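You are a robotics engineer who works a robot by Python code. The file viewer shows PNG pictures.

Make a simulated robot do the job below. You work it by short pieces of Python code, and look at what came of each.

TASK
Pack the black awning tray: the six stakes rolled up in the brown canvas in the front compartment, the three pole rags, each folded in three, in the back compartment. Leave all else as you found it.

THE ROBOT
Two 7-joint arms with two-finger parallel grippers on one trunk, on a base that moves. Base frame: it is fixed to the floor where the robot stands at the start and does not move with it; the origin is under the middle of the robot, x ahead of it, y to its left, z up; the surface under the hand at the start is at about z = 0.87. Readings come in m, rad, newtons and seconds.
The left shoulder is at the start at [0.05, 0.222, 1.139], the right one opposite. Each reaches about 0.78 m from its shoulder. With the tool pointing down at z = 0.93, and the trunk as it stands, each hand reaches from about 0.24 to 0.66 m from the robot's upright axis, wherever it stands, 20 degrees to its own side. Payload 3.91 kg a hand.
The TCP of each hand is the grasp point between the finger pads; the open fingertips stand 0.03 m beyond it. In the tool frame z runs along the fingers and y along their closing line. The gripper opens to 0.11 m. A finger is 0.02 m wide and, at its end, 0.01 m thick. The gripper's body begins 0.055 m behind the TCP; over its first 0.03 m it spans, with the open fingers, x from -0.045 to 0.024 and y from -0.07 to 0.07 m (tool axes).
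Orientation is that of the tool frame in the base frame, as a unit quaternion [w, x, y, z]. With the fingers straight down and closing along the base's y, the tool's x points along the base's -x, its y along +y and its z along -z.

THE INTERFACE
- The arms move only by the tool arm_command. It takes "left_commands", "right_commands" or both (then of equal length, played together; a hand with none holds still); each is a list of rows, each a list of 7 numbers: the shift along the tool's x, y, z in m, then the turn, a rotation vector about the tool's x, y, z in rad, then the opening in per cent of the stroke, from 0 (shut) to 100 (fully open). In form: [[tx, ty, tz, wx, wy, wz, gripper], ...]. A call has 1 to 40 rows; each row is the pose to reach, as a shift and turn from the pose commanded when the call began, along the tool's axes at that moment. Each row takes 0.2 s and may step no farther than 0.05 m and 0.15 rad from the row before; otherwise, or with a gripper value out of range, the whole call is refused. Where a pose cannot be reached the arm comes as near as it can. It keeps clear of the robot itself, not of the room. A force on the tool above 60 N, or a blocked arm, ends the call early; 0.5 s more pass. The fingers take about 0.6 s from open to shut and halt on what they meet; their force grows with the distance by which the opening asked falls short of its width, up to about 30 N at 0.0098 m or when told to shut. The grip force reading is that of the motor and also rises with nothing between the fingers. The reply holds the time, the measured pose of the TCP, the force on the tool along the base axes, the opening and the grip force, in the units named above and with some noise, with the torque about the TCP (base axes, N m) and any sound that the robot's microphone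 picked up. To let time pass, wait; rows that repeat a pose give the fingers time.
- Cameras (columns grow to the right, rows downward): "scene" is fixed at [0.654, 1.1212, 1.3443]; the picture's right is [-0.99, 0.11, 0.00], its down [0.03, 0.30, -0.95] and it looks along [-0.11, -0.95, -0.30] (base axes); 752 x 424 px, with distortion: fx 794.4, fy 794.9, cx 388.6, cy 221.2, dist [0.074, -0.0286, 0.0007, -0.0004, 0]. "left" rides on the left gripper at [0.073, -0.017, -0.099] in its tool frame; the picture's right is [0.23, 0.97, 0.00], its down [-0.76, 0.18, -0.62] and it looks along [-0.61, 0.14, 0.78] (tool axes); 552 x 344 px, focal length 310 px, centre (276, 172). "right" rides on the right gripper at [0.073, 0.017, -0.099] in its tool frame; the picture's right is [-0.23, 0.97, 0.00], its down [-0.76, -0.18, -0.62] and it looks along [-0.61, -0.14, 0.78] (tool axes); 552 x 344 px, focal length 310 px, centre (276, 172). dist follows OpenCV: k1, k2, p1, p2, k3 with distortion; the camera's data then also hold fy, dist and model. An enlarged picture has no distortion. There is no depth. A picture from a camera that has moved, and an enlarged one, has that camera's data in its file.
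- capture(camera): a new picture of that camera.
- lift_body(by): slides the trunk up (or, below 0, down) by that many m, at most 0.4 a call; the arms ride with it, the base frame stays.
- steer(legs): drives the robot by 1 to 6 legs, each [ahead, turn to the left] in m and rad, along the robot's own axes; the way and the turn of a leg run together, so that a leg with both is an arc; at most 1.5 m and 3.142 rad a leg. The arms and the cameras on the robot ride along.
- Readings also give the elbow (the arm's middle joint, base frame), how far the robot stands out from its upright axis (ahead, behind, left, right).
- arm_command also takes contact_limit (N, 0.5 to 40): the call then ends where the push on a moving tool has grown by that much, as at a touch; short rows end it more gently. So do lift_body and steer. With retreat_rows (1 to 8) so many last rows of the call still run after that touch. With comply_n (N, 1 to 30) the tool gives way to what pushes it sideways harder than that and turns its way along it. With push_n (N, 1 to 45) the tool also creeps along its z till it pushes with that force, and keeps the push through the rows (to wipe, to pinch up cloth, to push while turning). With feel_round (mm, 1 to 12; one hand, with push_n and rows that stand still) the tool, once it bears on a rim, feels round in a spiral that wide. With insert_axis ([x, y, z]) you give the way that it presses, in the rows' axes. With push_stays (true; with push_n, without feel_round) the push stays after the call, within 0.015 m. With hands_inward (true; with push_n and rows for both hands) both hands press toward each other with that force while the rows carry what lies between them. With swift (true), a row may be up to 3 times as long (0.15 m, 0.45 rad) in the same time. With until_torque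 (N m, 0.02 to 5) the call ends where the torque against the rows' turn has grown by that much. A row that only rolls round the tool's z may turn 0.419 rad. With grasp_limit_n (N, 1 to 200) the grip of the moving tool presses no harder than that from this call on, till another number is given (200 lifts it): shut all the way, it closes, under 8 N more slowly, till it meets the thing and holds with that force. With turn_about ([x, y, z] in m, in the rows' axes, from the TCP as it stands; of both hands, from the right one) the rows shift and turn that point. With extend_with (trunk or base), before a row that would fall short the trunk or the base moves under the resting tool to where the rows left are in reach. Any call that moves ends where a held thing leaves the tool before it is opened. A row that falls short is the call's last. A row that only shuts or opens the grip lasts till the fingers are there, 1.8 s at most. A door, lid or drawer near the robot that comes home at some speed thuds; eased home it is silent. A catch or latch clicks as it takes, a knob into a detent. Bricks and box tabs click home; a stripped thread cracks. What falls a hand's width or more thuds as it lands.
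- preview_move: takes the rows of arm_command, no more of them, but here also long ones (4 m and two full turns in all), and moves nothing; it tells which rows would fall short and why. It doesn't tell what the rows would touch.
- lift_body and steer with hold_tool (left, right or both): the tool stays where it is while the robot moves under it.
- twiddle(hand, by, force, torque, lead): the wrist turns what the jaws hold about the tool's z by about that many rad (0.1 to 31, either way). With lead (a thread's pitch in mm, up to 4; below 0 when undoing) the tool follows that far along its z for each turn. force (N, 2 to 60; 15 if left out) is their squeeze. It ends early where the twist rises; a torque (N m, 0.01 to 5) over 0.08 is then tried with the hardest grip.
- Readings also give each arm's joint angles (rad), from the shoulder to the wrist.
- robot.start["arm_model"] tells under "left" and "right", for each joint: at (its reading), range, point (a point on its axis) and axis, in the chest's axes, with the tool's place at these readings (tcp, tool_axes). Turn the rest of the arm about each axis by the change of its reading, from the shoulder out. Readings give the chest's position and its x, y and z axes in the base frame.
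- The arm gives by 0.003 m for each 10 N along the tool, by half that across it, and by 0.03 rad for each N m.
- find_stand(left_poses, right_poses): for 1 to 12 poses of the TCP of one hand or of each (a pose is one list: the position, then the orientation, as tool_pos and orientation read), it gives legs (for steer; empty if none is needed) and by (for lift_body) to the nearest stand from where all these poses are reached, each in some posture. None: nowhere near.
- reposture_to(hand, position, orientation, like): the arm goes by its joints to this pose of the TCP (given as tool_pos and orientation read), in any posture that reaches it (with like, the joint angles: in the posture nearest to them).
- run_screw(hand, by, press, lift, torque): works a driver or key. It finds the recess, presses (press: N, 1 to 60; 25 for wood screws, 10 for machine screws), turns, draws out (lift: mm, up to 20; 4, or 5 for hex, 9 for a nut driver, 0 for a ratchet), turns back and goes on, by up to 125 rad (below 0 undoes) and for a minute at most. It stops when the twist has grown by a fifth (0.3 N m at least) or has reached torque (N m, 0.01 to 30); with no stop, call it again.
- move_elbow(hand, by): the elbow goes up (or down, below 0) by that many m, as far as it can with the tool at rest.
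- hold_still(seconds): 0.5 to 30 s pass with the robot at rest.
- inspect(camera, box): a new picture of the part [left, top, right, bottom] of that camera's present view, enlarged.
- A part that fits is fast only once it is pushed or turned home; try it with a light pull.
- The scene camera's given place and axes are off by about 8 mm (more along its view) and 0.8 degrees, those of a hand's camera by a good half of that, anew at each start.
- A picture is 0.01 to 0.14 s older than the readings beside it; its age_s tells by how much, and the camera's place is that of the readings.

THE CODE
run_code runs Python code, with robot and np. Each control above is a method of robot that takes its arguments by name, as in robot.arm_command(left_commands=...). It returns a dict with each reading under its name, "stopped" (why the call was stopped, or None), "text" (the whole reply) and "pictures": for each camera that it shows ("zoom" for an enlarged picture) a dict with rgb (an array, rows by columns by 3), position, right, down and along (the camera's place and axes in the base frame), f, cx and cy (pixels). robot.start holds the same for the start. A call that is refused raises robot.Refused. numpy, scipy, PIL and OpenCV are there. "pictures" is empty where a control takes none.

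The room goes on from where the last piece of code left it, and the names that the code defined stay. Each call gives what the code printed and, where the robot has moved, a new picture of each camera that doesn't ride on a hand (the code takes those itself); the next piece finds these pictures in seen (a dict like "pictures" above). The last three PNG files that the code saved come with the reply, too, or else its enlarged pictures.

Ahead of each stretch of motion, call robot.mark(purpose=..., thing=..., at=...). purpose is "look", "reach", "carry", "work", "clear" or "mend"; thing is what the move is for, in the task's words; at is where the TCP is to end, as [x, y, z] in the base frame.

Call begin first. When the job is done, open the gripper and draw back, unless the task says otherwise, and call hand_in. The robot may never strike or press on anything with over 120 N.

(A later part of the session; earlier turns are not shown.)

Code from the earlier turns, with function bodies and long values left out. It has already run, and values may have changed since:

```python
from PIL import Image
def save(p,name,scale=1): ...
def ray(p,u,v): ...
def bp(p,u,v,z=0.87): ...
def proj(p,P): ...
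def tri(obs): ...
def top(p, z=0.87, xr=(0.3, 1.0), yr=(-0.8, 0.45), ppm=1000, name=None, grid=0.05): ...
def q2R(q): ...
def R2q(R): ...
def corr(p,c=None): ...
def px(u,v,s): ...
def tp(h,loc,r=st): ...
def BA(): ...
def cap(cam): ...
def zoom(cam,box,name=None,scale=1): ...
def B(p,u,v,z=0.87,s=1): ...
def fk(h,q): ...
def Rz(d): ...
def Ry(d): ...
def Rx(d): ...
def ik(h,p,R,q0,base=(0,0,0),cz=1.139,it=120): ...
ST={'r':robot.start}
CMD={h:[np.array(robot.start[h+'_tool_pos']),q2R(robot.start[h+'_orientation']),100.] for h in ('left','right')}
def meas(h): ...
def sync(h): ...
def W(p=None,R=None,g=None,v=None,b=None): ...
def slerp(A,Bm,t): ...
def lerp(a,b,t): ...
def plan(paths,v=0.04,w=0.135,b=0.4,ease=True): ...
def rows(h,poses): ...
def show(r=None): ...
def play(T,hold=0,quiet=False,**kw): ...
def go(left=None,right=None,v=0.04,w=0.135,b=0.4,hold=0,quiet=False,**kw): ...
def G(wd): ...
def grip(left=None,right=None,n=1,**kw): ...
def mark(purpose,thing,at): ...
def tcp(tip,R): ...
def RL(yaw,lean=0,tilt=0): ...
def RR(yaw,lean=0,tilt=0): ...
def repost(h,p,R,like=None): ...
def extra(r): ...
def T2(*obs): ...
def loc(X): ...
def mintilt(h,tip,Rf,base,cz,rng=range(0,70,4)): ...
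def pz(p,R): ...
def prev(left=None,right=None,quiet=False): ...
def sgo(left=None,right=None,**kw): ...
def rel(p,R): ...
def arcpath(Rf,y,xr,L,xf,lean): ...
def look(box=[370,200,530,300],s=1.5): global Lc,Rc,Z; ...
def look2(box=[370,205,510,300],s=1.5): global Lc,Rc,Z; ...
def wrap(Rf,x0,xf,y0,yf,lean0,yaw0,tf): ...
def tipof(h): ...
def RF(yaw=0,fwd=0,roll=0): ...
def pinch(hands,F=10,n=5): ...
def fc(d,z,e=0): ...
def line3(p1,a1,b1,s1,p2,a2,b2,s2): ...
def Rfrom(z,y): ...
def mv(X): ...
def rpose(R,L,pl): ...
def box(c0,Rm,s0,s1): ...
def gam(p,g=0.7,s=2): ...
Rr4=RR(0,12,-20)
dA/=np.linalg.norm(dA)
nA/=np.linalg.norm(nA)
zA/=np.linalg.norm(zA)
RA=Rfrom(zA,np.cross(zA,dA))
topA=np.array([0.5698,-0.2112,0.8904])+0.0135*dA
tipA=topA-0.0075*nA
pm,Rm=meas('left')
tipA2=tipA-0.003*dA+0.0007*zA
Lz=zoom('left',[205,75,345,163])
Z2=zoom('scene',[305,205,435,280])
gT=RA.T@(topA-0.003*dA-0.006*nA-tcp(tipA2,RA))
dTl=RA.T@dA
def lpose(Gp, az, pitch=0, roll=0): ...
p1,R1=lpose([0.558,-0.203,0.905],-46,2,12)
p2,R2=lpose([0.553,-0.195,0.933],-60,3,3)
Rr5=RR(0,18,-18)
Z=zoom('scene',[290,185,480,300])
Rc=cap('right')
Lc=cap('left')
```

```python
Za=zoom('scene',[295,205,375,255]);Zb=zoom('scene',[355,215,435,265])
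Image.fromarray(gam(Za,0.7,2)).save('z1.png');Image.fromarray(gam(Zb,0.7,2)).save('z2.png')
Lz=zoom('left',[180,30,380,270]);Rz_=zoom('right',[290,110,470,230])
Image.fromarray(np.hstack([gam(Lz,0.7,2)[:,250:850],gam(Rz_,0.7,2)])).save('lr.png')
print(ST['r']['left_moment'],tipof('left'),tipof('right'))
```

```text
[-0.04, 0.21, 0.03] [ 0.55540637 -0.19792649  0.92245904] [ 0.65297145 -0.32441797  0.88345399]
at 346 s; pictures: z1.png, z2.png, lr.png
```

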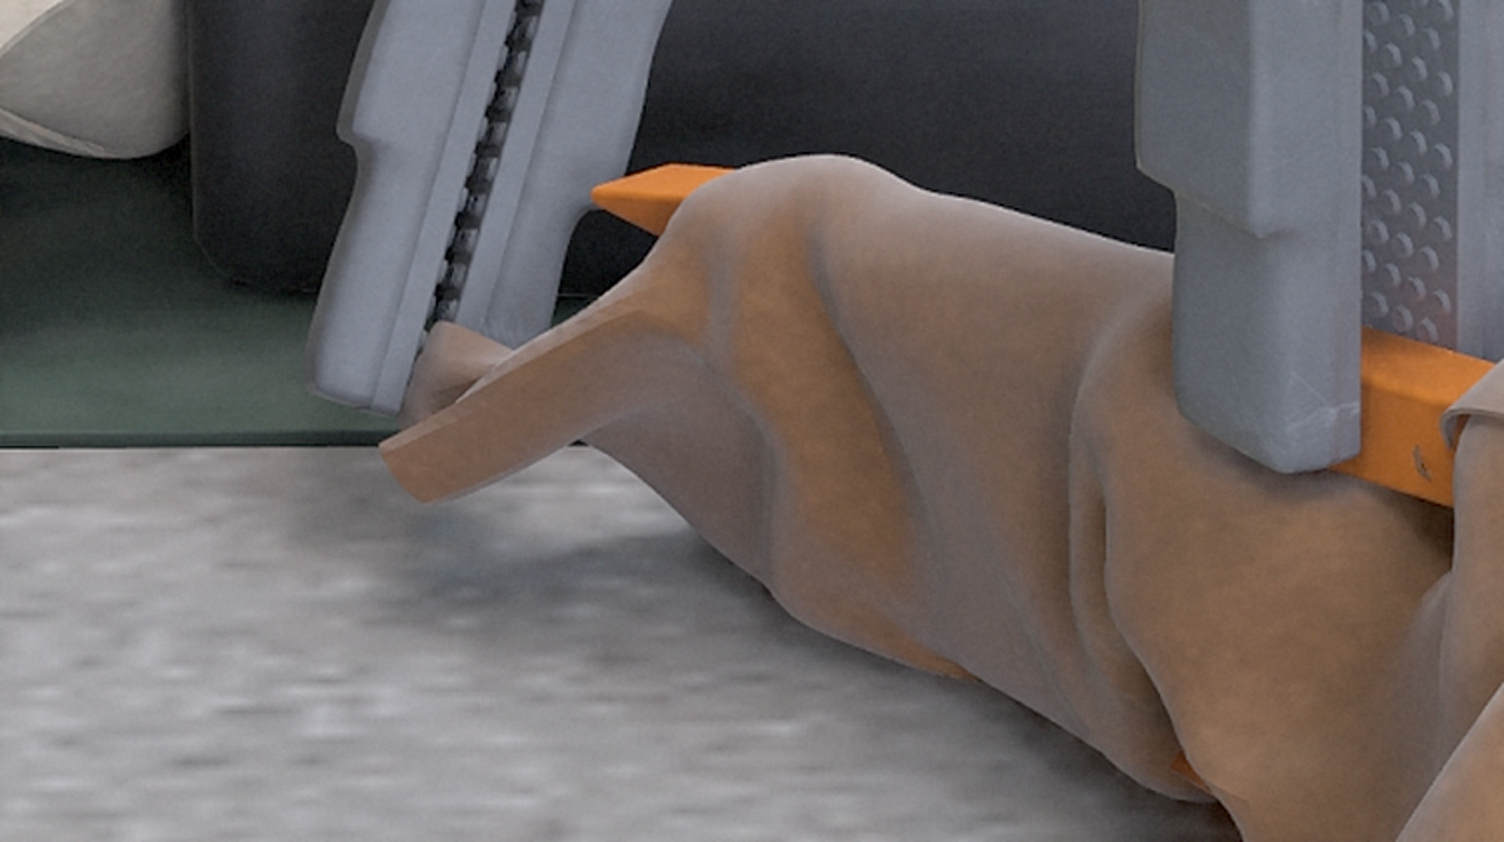

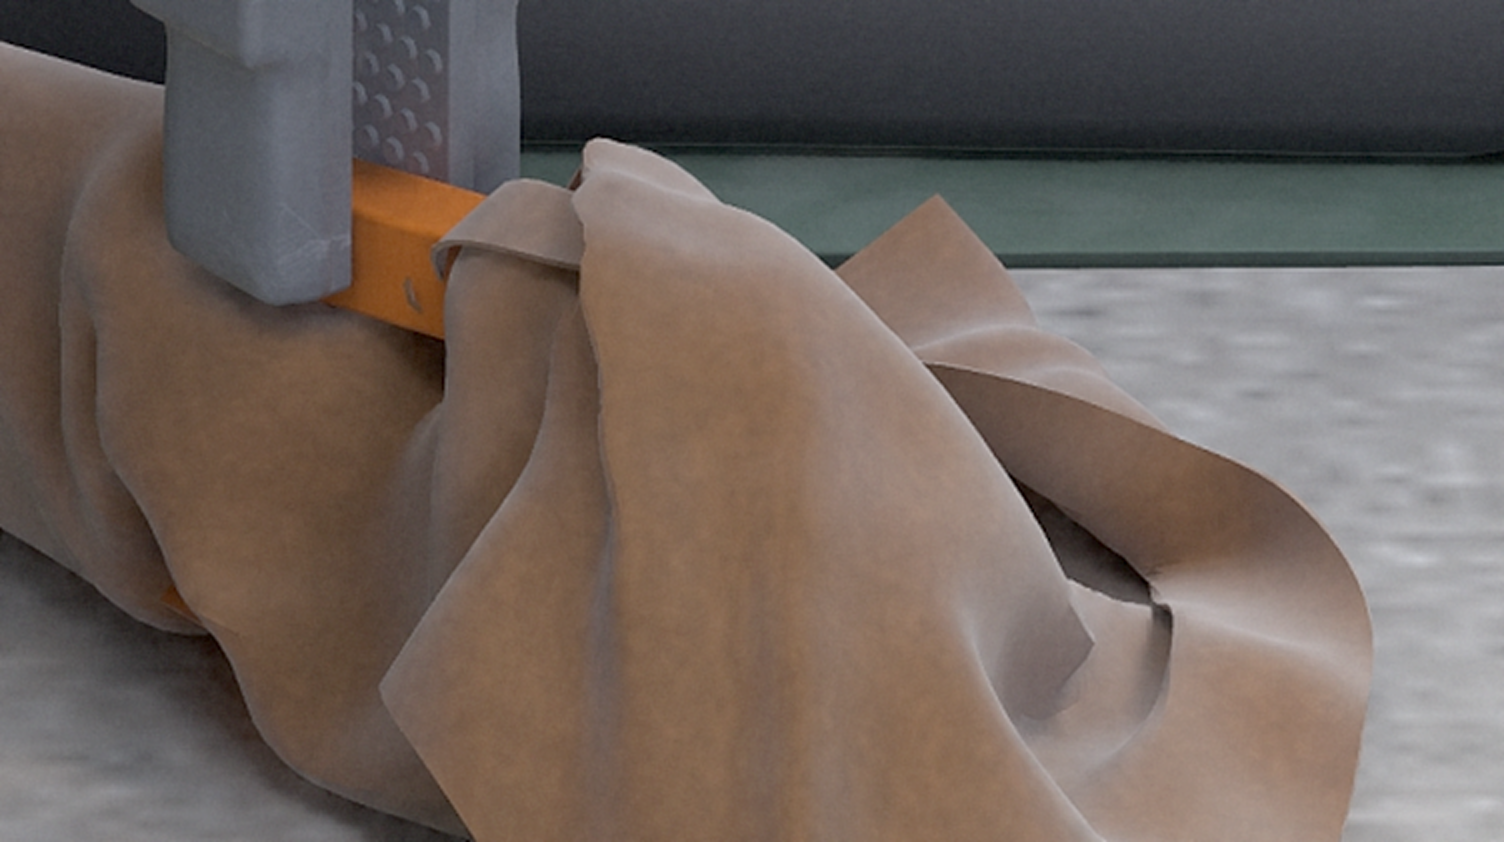

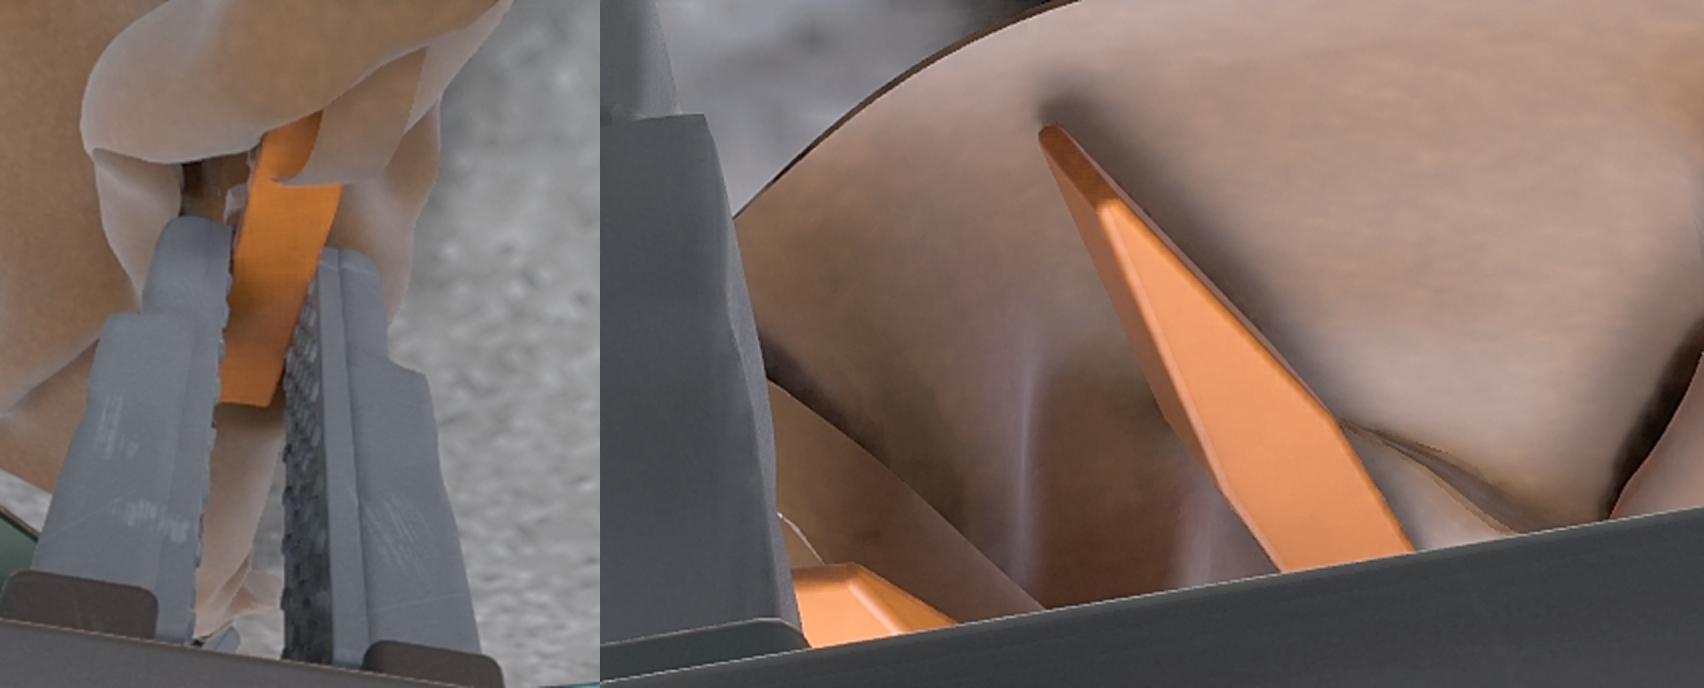

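```python
mark('mend','brown canvas',tcp([0.46,-0.335,0.95],RR(10,8,0)))
grip(right=G(0.018),quiet=True)
tr=tipof('right');R0=CMD['right'][1];Rq=RR(10,8,0)
pL,RLc=lpose([0.56,-0.165,0.925],-62,6,3)
sgo(left=[W(None,None,0),W(pL,RLc,0),W(pL,RLc,0)],right=[W(tcp(tr+[0,-0.022,0.04],R0),R0,G(0.018),v=0.025),W(tcp([0.57,-0.375,0.96],slerp(R0,Rq,0.4)),slerp(R0,Rq,0.4),G(0.03)),W(tcp([0.46,-0.335,0.95],Rq),Rq,G(0.03))],v=0.035)
Z=zoom('scene',[290,185,480,300]);Image.fromarray(gam(Z,0.8,2)).save('z1.png')
Rc=cap('right');Lc=cap('left');Image.fromarray(gam(Rc,0.9,2)).save('r.png');Image.fromarray(gam(Lc,0.8,2)).save('l.png')
```

```text
l [ 0.5582 -0.1596  0.9517] z [ 0.04 -0.19 -0.98] err 0.0009 0.008 F [-1.3, -1.4, -1.1] w 0.0112 gf 29.8 q [1.6, 0.6, -1.7, 1.4, 1.7, -1.3, -0.3]
r [ 0.46   -0.3391  0.9791] z [-0.02  0.14 -0.99] err 0.0009 0.006 F [-0.6, -1.4, 1.1] w 0.0285 gf 0.1 q [1.4, 0.3, -1.3, 1.5, 1.5, -1.7, -0.7]
at 351 s; pictures: scene, z1.png, r.png, l.png
```

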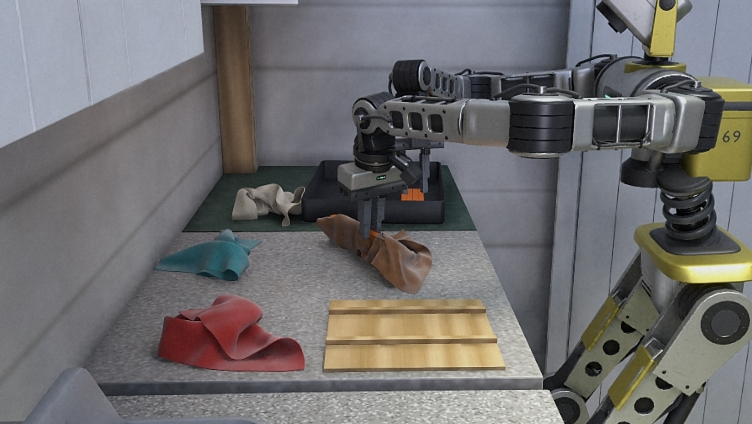

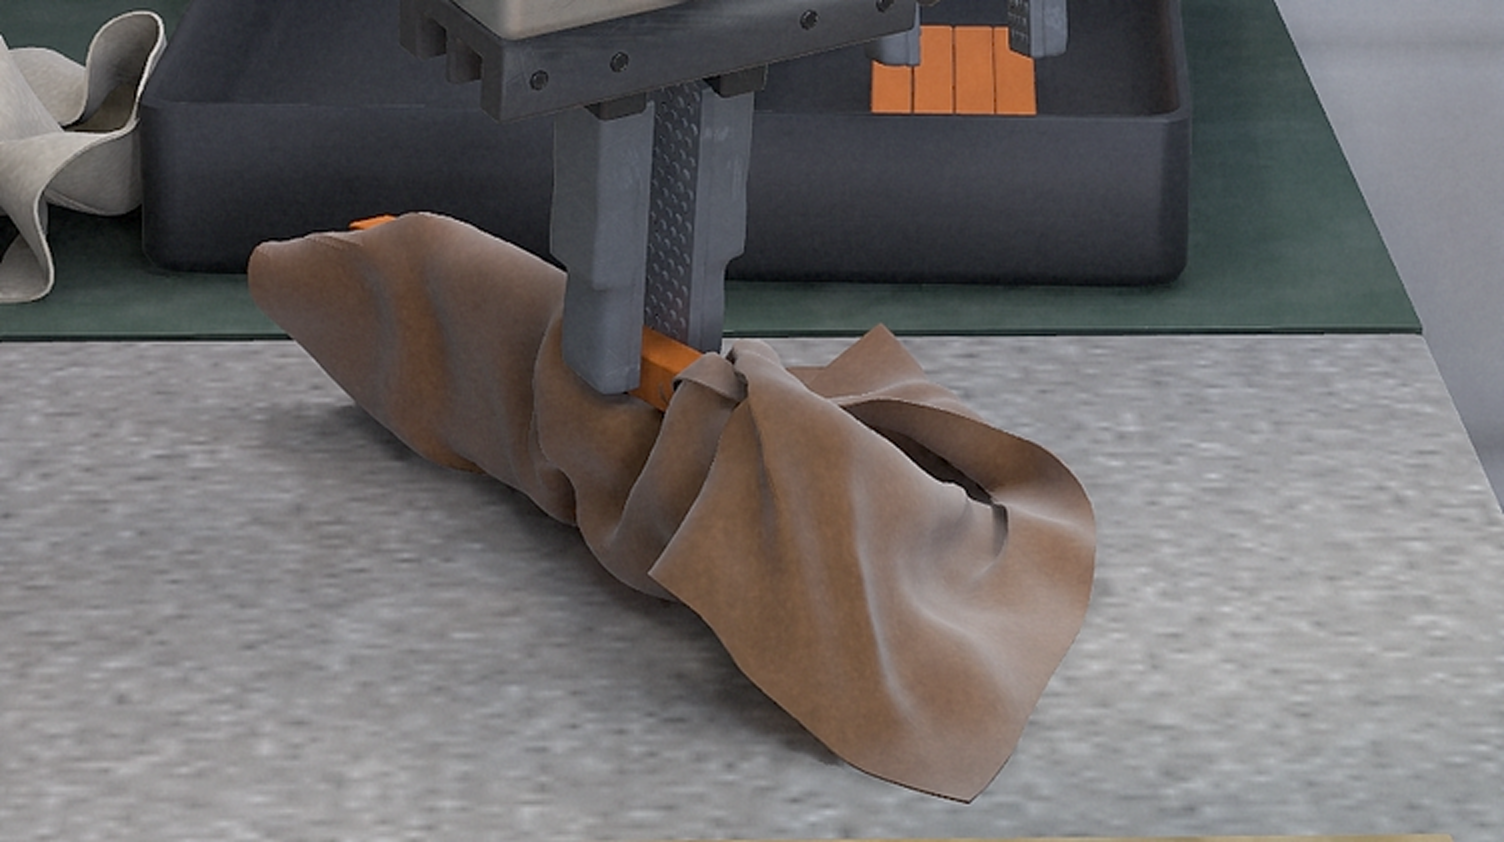

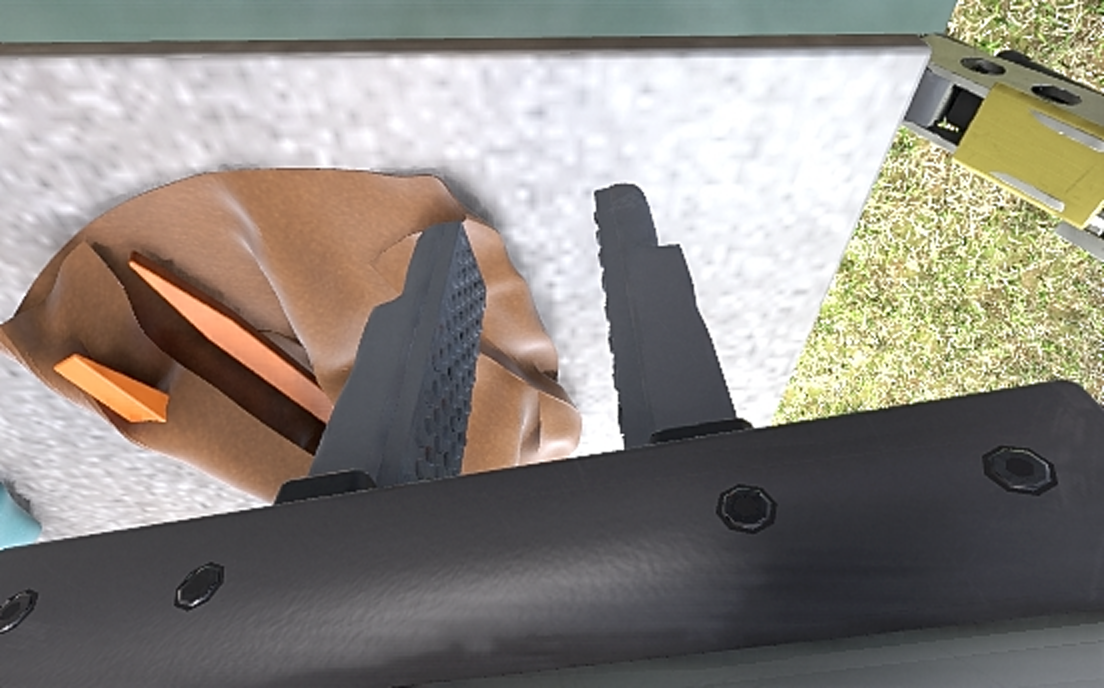

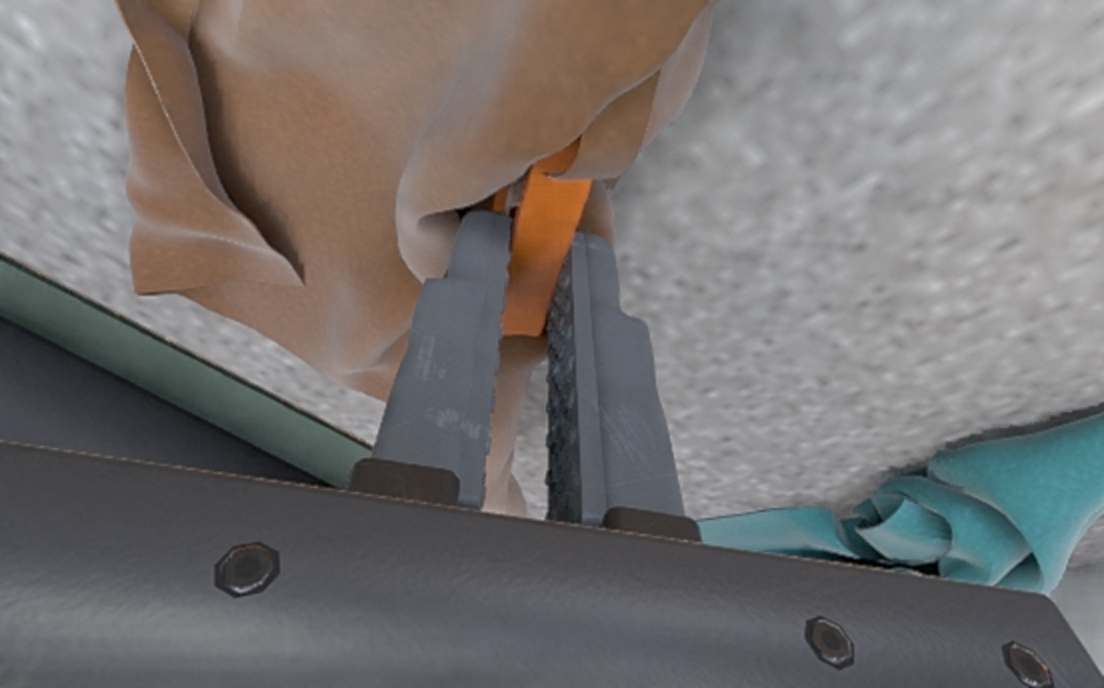

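```python
Zr=zoom('right',[150,70,330,240]);Image.fromarray(gam(Zr,0.9,2.4)).save('r.png')
Lz=zoom('left',[30,0,230,200]);Image.fromarray(gam(Lz,0.8,2.4)).save('l.png')
print('peak',T2((Z,882,324,2),(Lc,135,293,2)),T2((Rc,437,178,2),(Lc,135,293,2)),T2((Rc,470,220,2),(Lc,135,293,2)))
print('corner',T2((Rc,378,265,2),(Lc,303,283,2)))
print('B tip',B(Rc,133,258,0.884,2),B(Rc,320,405,0.884,2))
```

```text
peak (array([ 0.4849, -0.3063,  0.8834]), array([0.0004, 0.0004])) (array([ 0.4896, -0.3119,  0.8808]), array([0.0049, 0.0049])) (array([ 0.4856, -0.2999,  0.8875]), array([0.0005, 0.0005]))
corner (array([ 0.5277, -0.2706,  0.8712]), array([0.0011, 0.0011]))
B tip [ 0.6066 -0.2907  0.884 ] [ 0.5686 -0.203   0.884 ]
at 351 s; pictures: r.png, l.png
```

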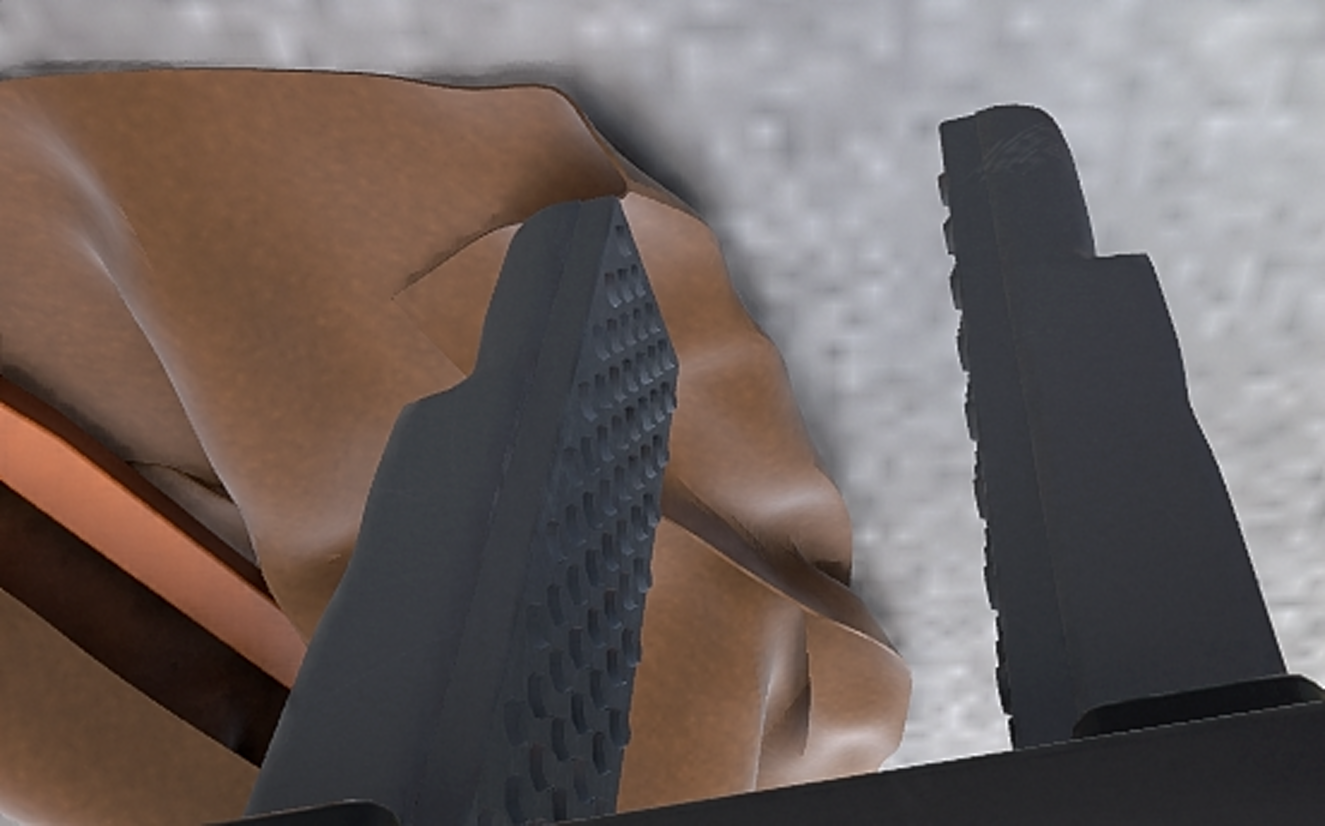

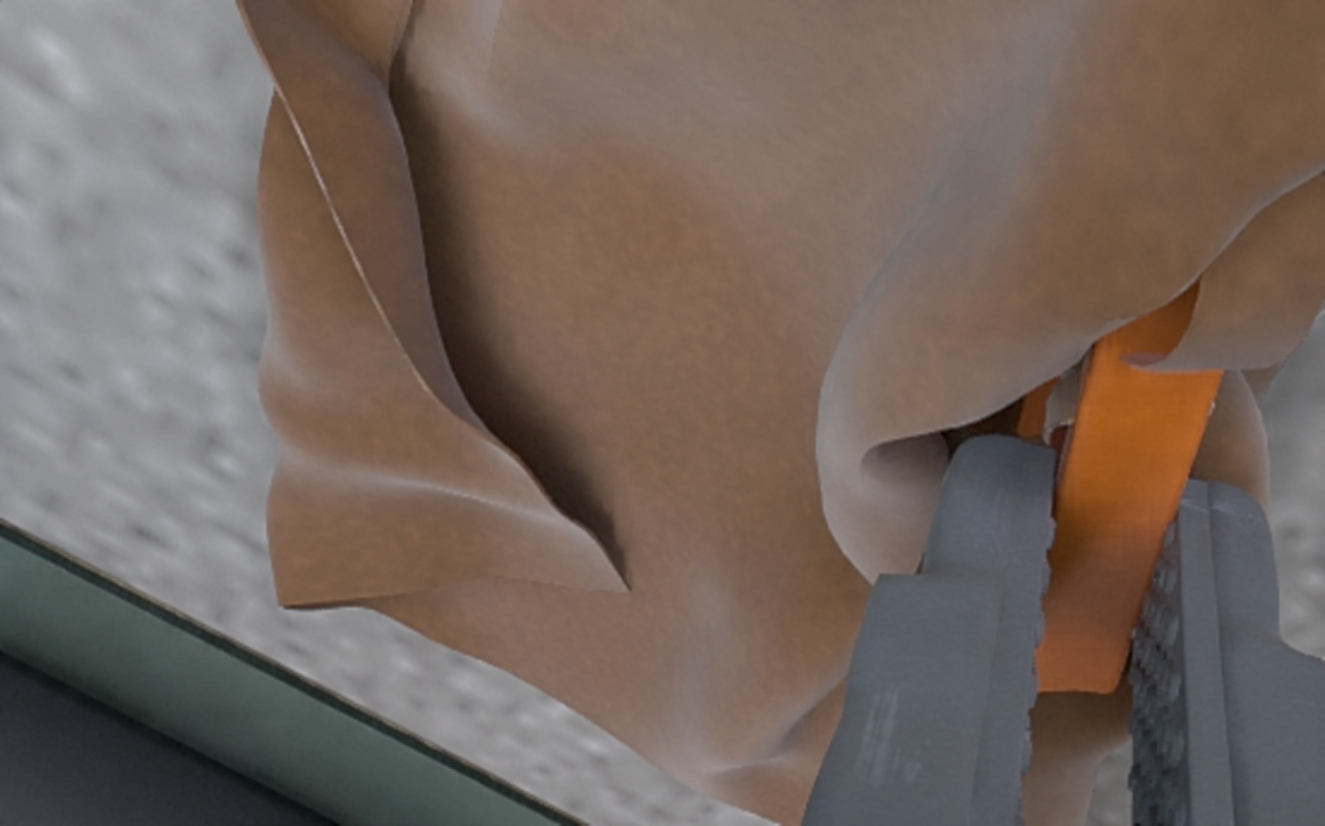

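```python
F=[B(Zr,*uv,0.881,2.4) for uv in ((640,185),(720,235),(775,345),(850,500))];print(F)
RRf=RR(24,16,0)
tF=np.array([0.4865,-0.2875,0.8775])
pL,RLd=lpose([0.562,-0.163,0.928],-62,8,22)
mark('mend','brown canvas',tcp(tF,RRf))
sgo(left=[W(pL,RLd,0),W(pL,RLd,0)],right=[W(tcp(tF+[0.003,-0.008,0.035],RRf),RRf,G(0.032)),W(tcp(tF+[0,-0.002,0.014],RRf),RRf,v=0.015)],v=0.025,w=0.1)
Z=zoom('scene',[350,205,460,275]);Image.fromarray(gam(Z,0.8,2)).save('z1.png')
Rc=cap('right');Lc=cap('left');Image.fromarray(gam(Rc,0.9,2)).save('r.png');Image.fromarray(gam(Lc,0.8,2)).save('l.png')
```

```text
[array([ 0.4856, -0.2969,  0.881 ]), array([ 0.4752, -0.2873,  0.881 ]), array([ 0.4689, -0.2656,  0.881 ]), array([ 0.4589, -0.2292,  0.881 ])]
l [ 0.5684 -0.1531  0.9528] z [-0.24 -0.35 -0.9 ] err 0.0004 0.006 F [-2.7, -0.2, -1.3] w 0.0112 gf 29.7 q [1.6, 0.5, -1.6, 1.0, 2.0, -1.6, -0.5]
r [ 0.4902 -0.297   0.9195] z [-0.11  0.25 -0.96] err 0.0009 0.006 F [-1.4, -2.2, 3.2] w 0.0315 gf 0.0 q [1.3, 0.1, -1.3, 1.2, 1.5, -1.6, -1.1]
at 355 s; pictures: scene, z1.png, r.png, l.png
```

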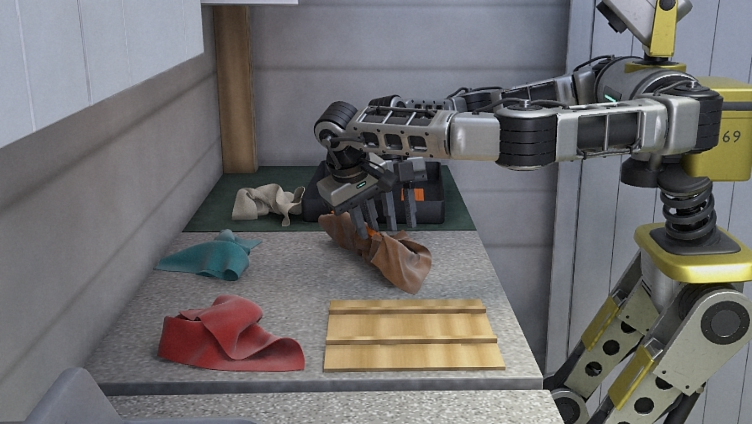

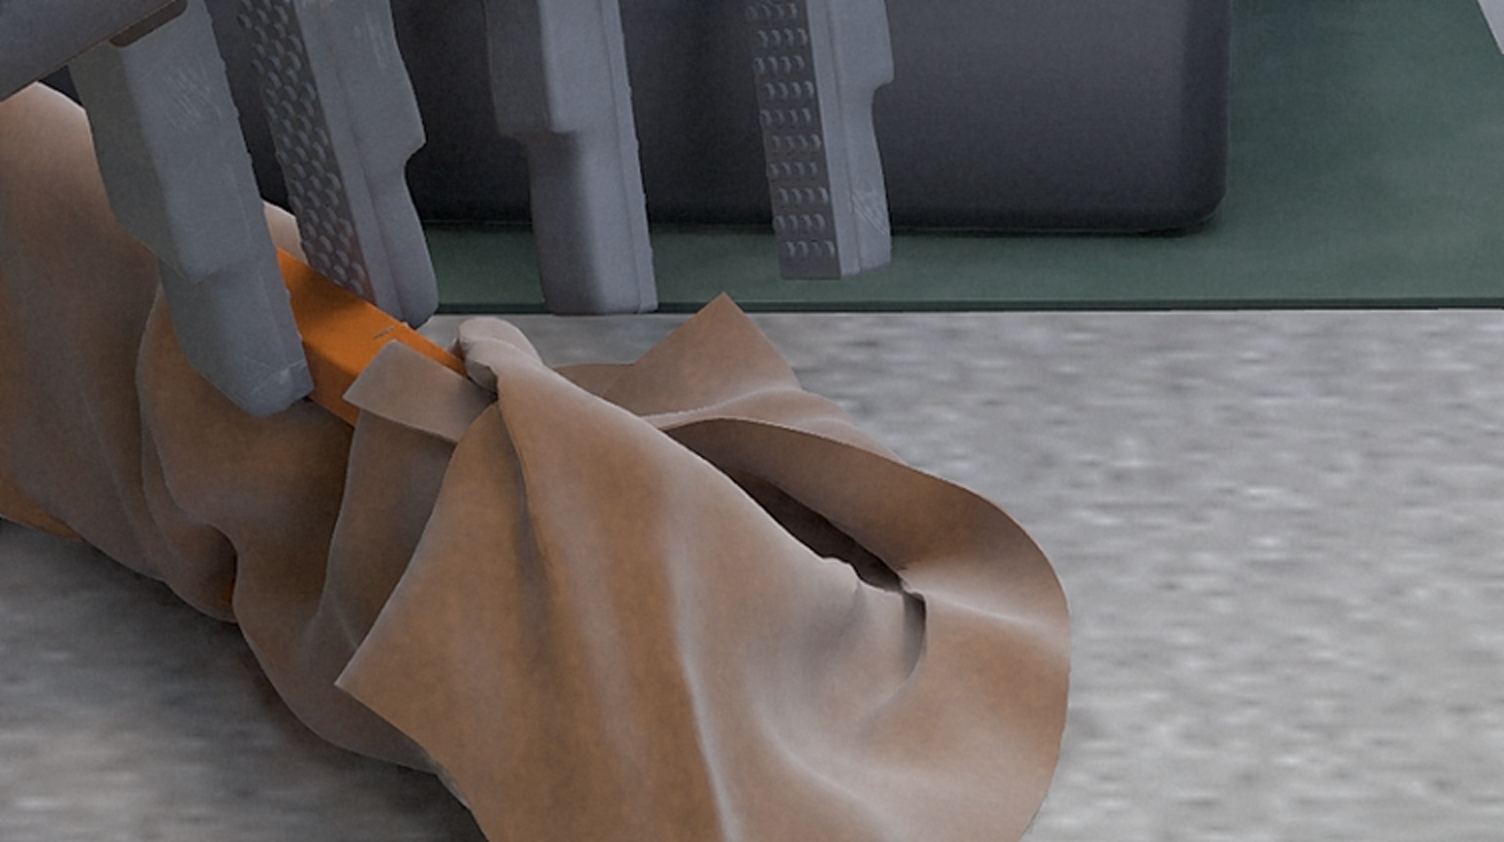

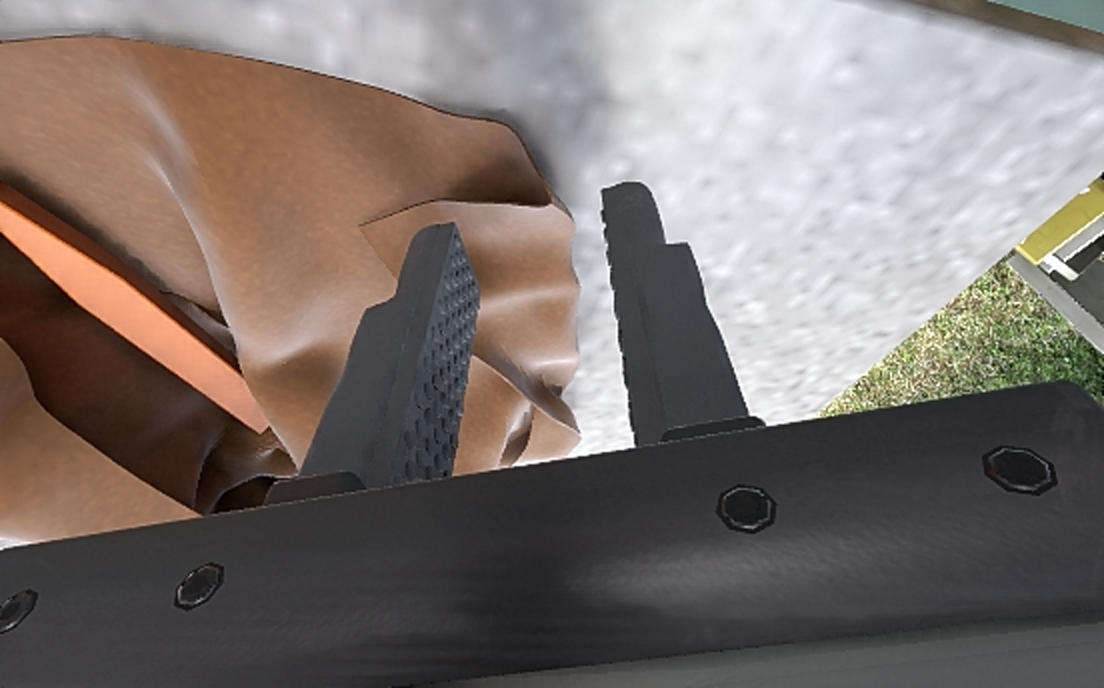

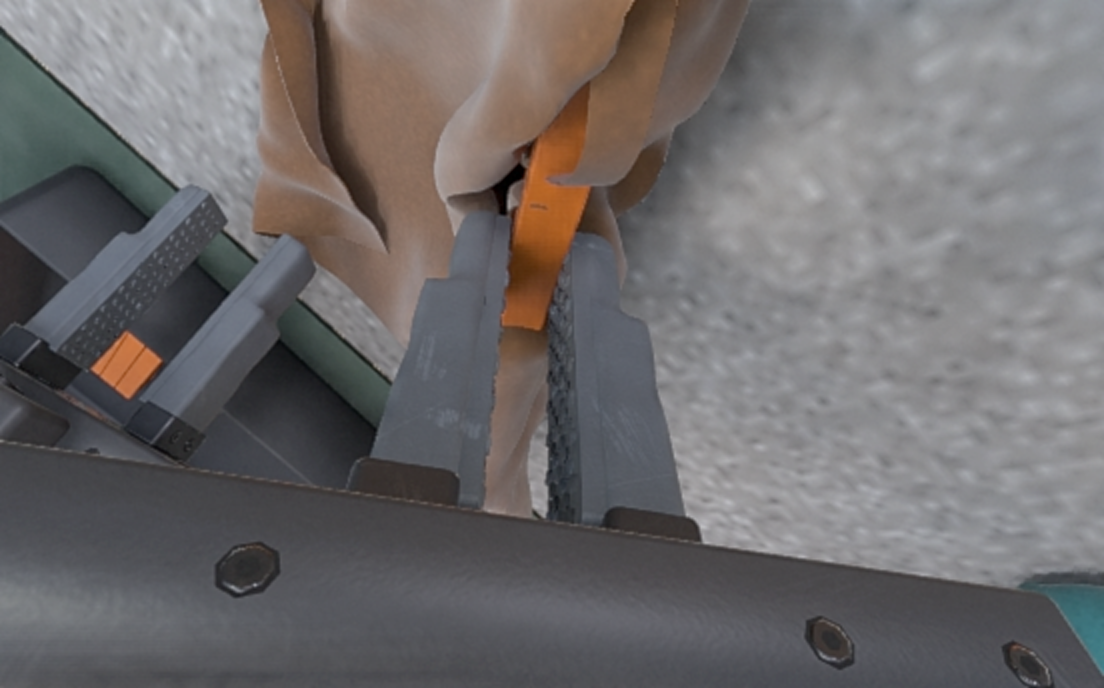

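```python
tF2=tF+np.array([-0.002,0.004,-0.0012])
sgo(right=[W(tcp(tF2,RRf),RRf)],v=0.008,quiet=True)
grip(right=0)
Rc=cap('right');Image.fromarray(gam(Rc,0.9,2)).save('r.png')
```

```text
l [ 0.5684 -0.153   0.9529] z [-0.23 -0.35 -0.91] err 0.0002 0.006 F [-1.6, 0.1, -0.7] w 0.0112 gf 29.9 q [1.6, 0.5, -1.6, 1.0, 2.0, -1.6, -0.5]
r [ 0.4878 -0.2913  0.9041] z [-0.11  0.25 -0.96] err 0.0011 0.006 F [-1.6, -1.0, 1.0] w 0.002 gf 30.1 q [1.3, 0.1, -1.3, 1.2, 1.5, -1.6, -1.1]
at 358 s; pictures: scene, r.png
```

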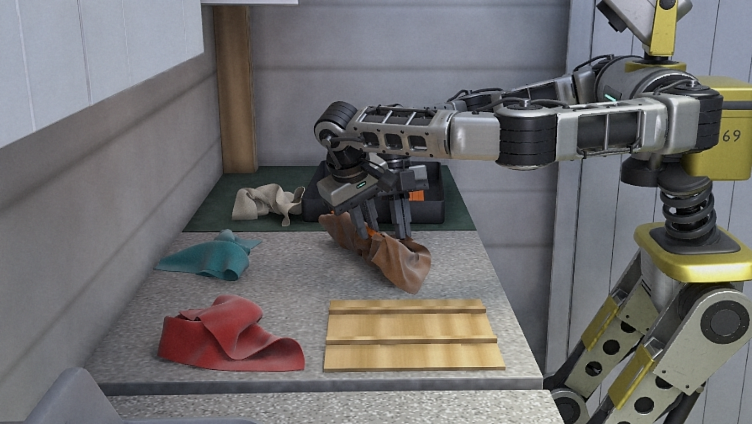

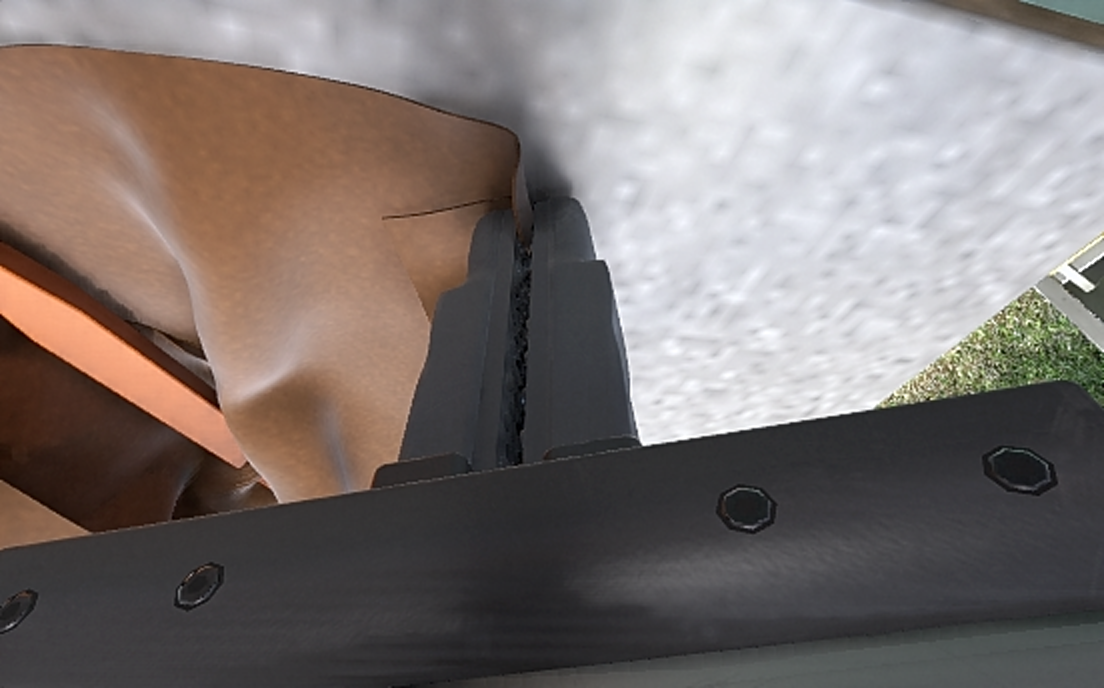

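```python
RRg=RR(15,10,0)
pL,RLe=lpose([0.575,-0.178,0.93],-52,2,10)
mark('mend','brown canvas',tcp([0.395,-0.31,0.89],RRg))
sgo(left=[W(None,None,0),W(pL,RLe,0)],right=[W(tcp([0.47,-0.292,0.89],RRf),RRf,0),W(tcp([0.41,-0.305,0.89],RRg),RRg,0)],v=0.02,w=0.06,hold=2)
Z=zoom('scene',[300,195,490,305]);Image.fromarray(gam(Z,0.8,2)).save('z1.png')
Rc=cap('right');Lc=cap('left');Image.fromarray(np.hstack([Lc['rgb'],Rc['rgb']])).resize((1656,516),Image.LANCZOS).save('lr.png')
```

```text
l [ 0.5766 -0.1727  0.9568] z [-0.07 -0.2  -0.98] err 0.0005 0.004 F [-3.4, -0.8, 0.1] w 0.0112 gf 30.0 q [1.6, 0.5, -1.7, 1.1, 1.8, -1.5, -0.2]
r [ 0.4118 -0.3098  0.9185] z [-0.04  0.17 -0.99] err 0.0012 0.003 F [2.1, 0.0, 1.0] w 0.002 gf 30.1 q [1.3, 0.3, -1.3, 1.7, 1.4, -1.6, -0.7]
at 362 s; pictures: scene, z1.png, lr.png
```

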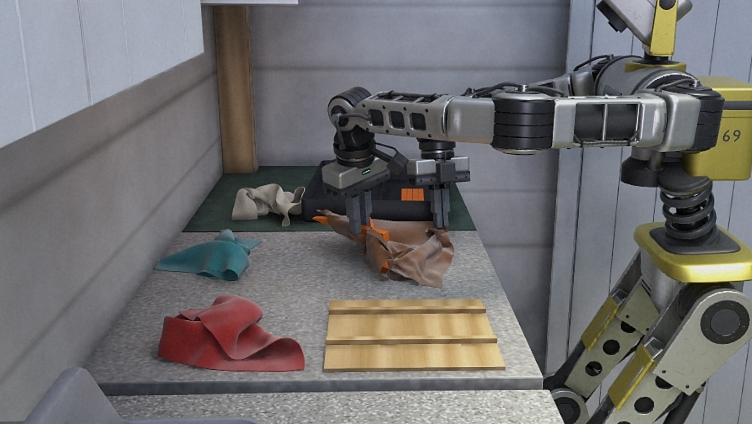

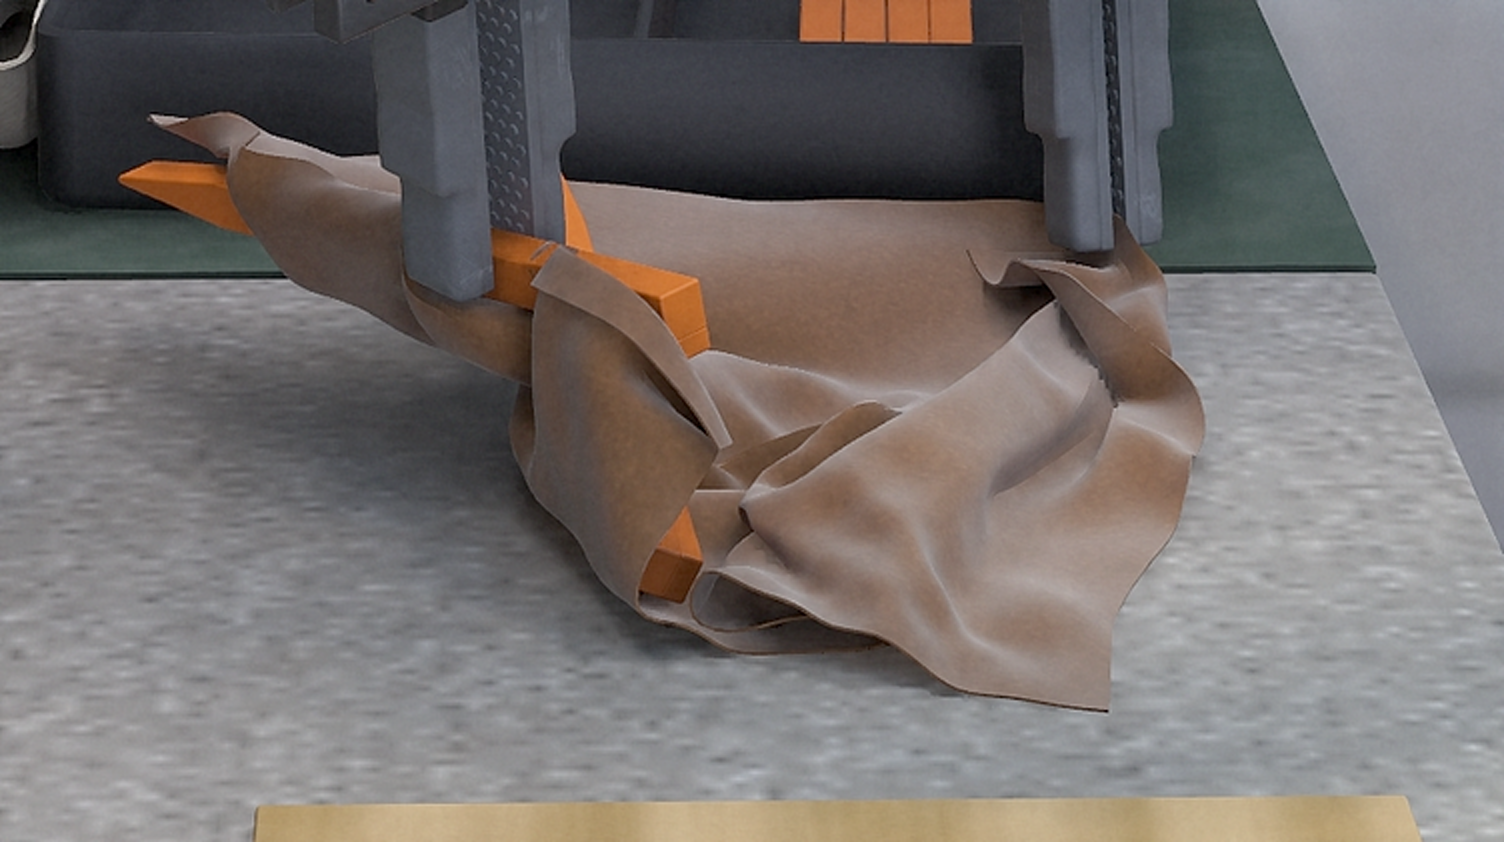

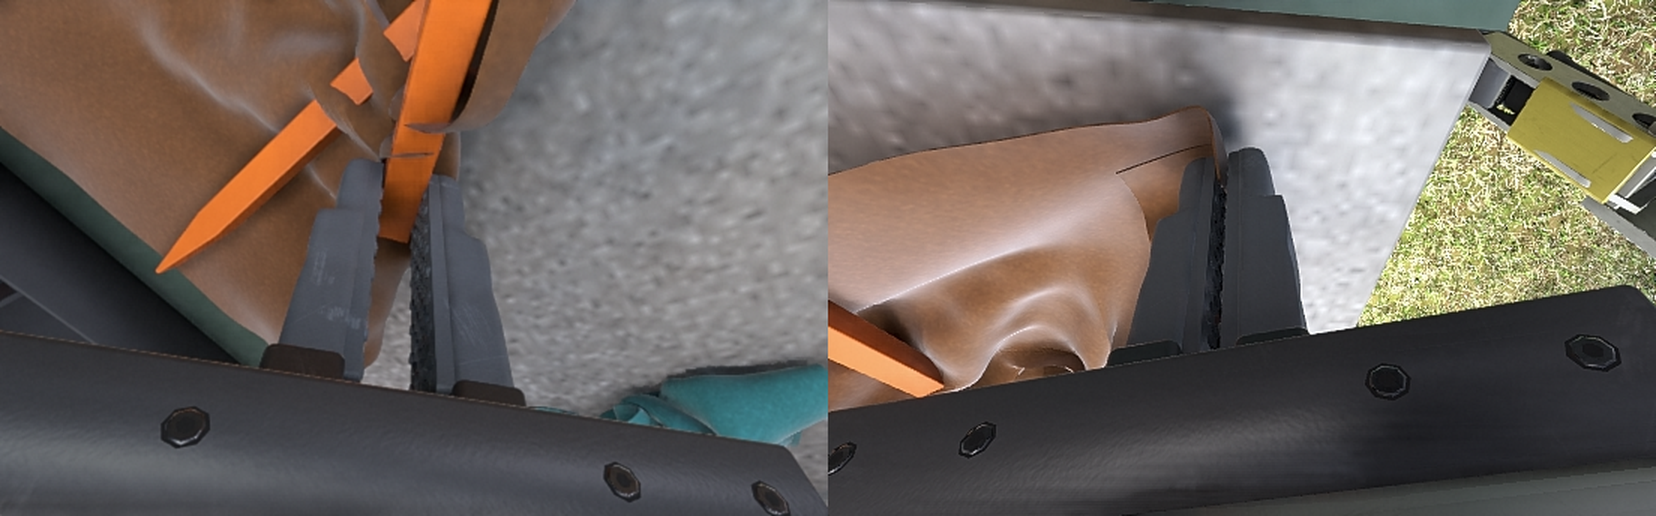

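```python
RRh=RR(10,10,-5)
steps=[([0.59,-0.172,0.925],-66,-8,[0.40,-0.308,0.91]),([0.605,-0.164,0.92],-80,-24,[0.393,-0.31,0.94]),([0.612,-0.16,0.918],-88,-36,[0.39,-0.31,0.965])]
Lw=[];Rw=[]
for Gp,az,ro,tr in steps:
    p,R=lpose(Gp,az,6,ro);Lw.append(W(p,R,0));Rw.append(W(tcp(tr,RRh),RRh,0))
    X=np.array(Gp)+0.085*np.array([np.cos(np.radians(az)),np.sin(np.radians(az)),0]);print(round(np.linalg.norm(X-tr),3))
mark('mend','stake caught in the canvas',Lw[-1]['p'])
sgo(left=Lw,right=Rw,v=0.008,w=0.06,hold=2)
Z=zoom('scene',[290,175,490,305]);Image.fromarray(gam(Z,0.8,2)).save('z1.png')
Rc=cap('right');Lc=cap('left');Image.fromarray(np.hstack([Lc['rgb'],Rc['rgb']])).resize((1656,516),Image.LANCZOS).save('lr.png')
```

```text
0.233
0.236
0.239
l [ 0.5937 -0.1579  0.941 ] z [ 0.59 -0.16 -0.8 ] err 0.0029 0.016 F [-4.9, -0.4, 1.4] w 0.0112 gf 29.6 q [1.7, 0.7, -1.8, 1.7, 1.0, -1.0, -0.2]
r [ 0.3901 -0.3149  0.9934] z [ 0.06  0.18 -0.98] err 0.0021 0.004 F [2.8, 0.3, -1.0] w 0.002 gf 29.6 q [1.4, 0.4, -1.2, 1.9, 1.5, -1.7, -0.4]
at 369 s; pictures: scene, z1.png, lr.png
```

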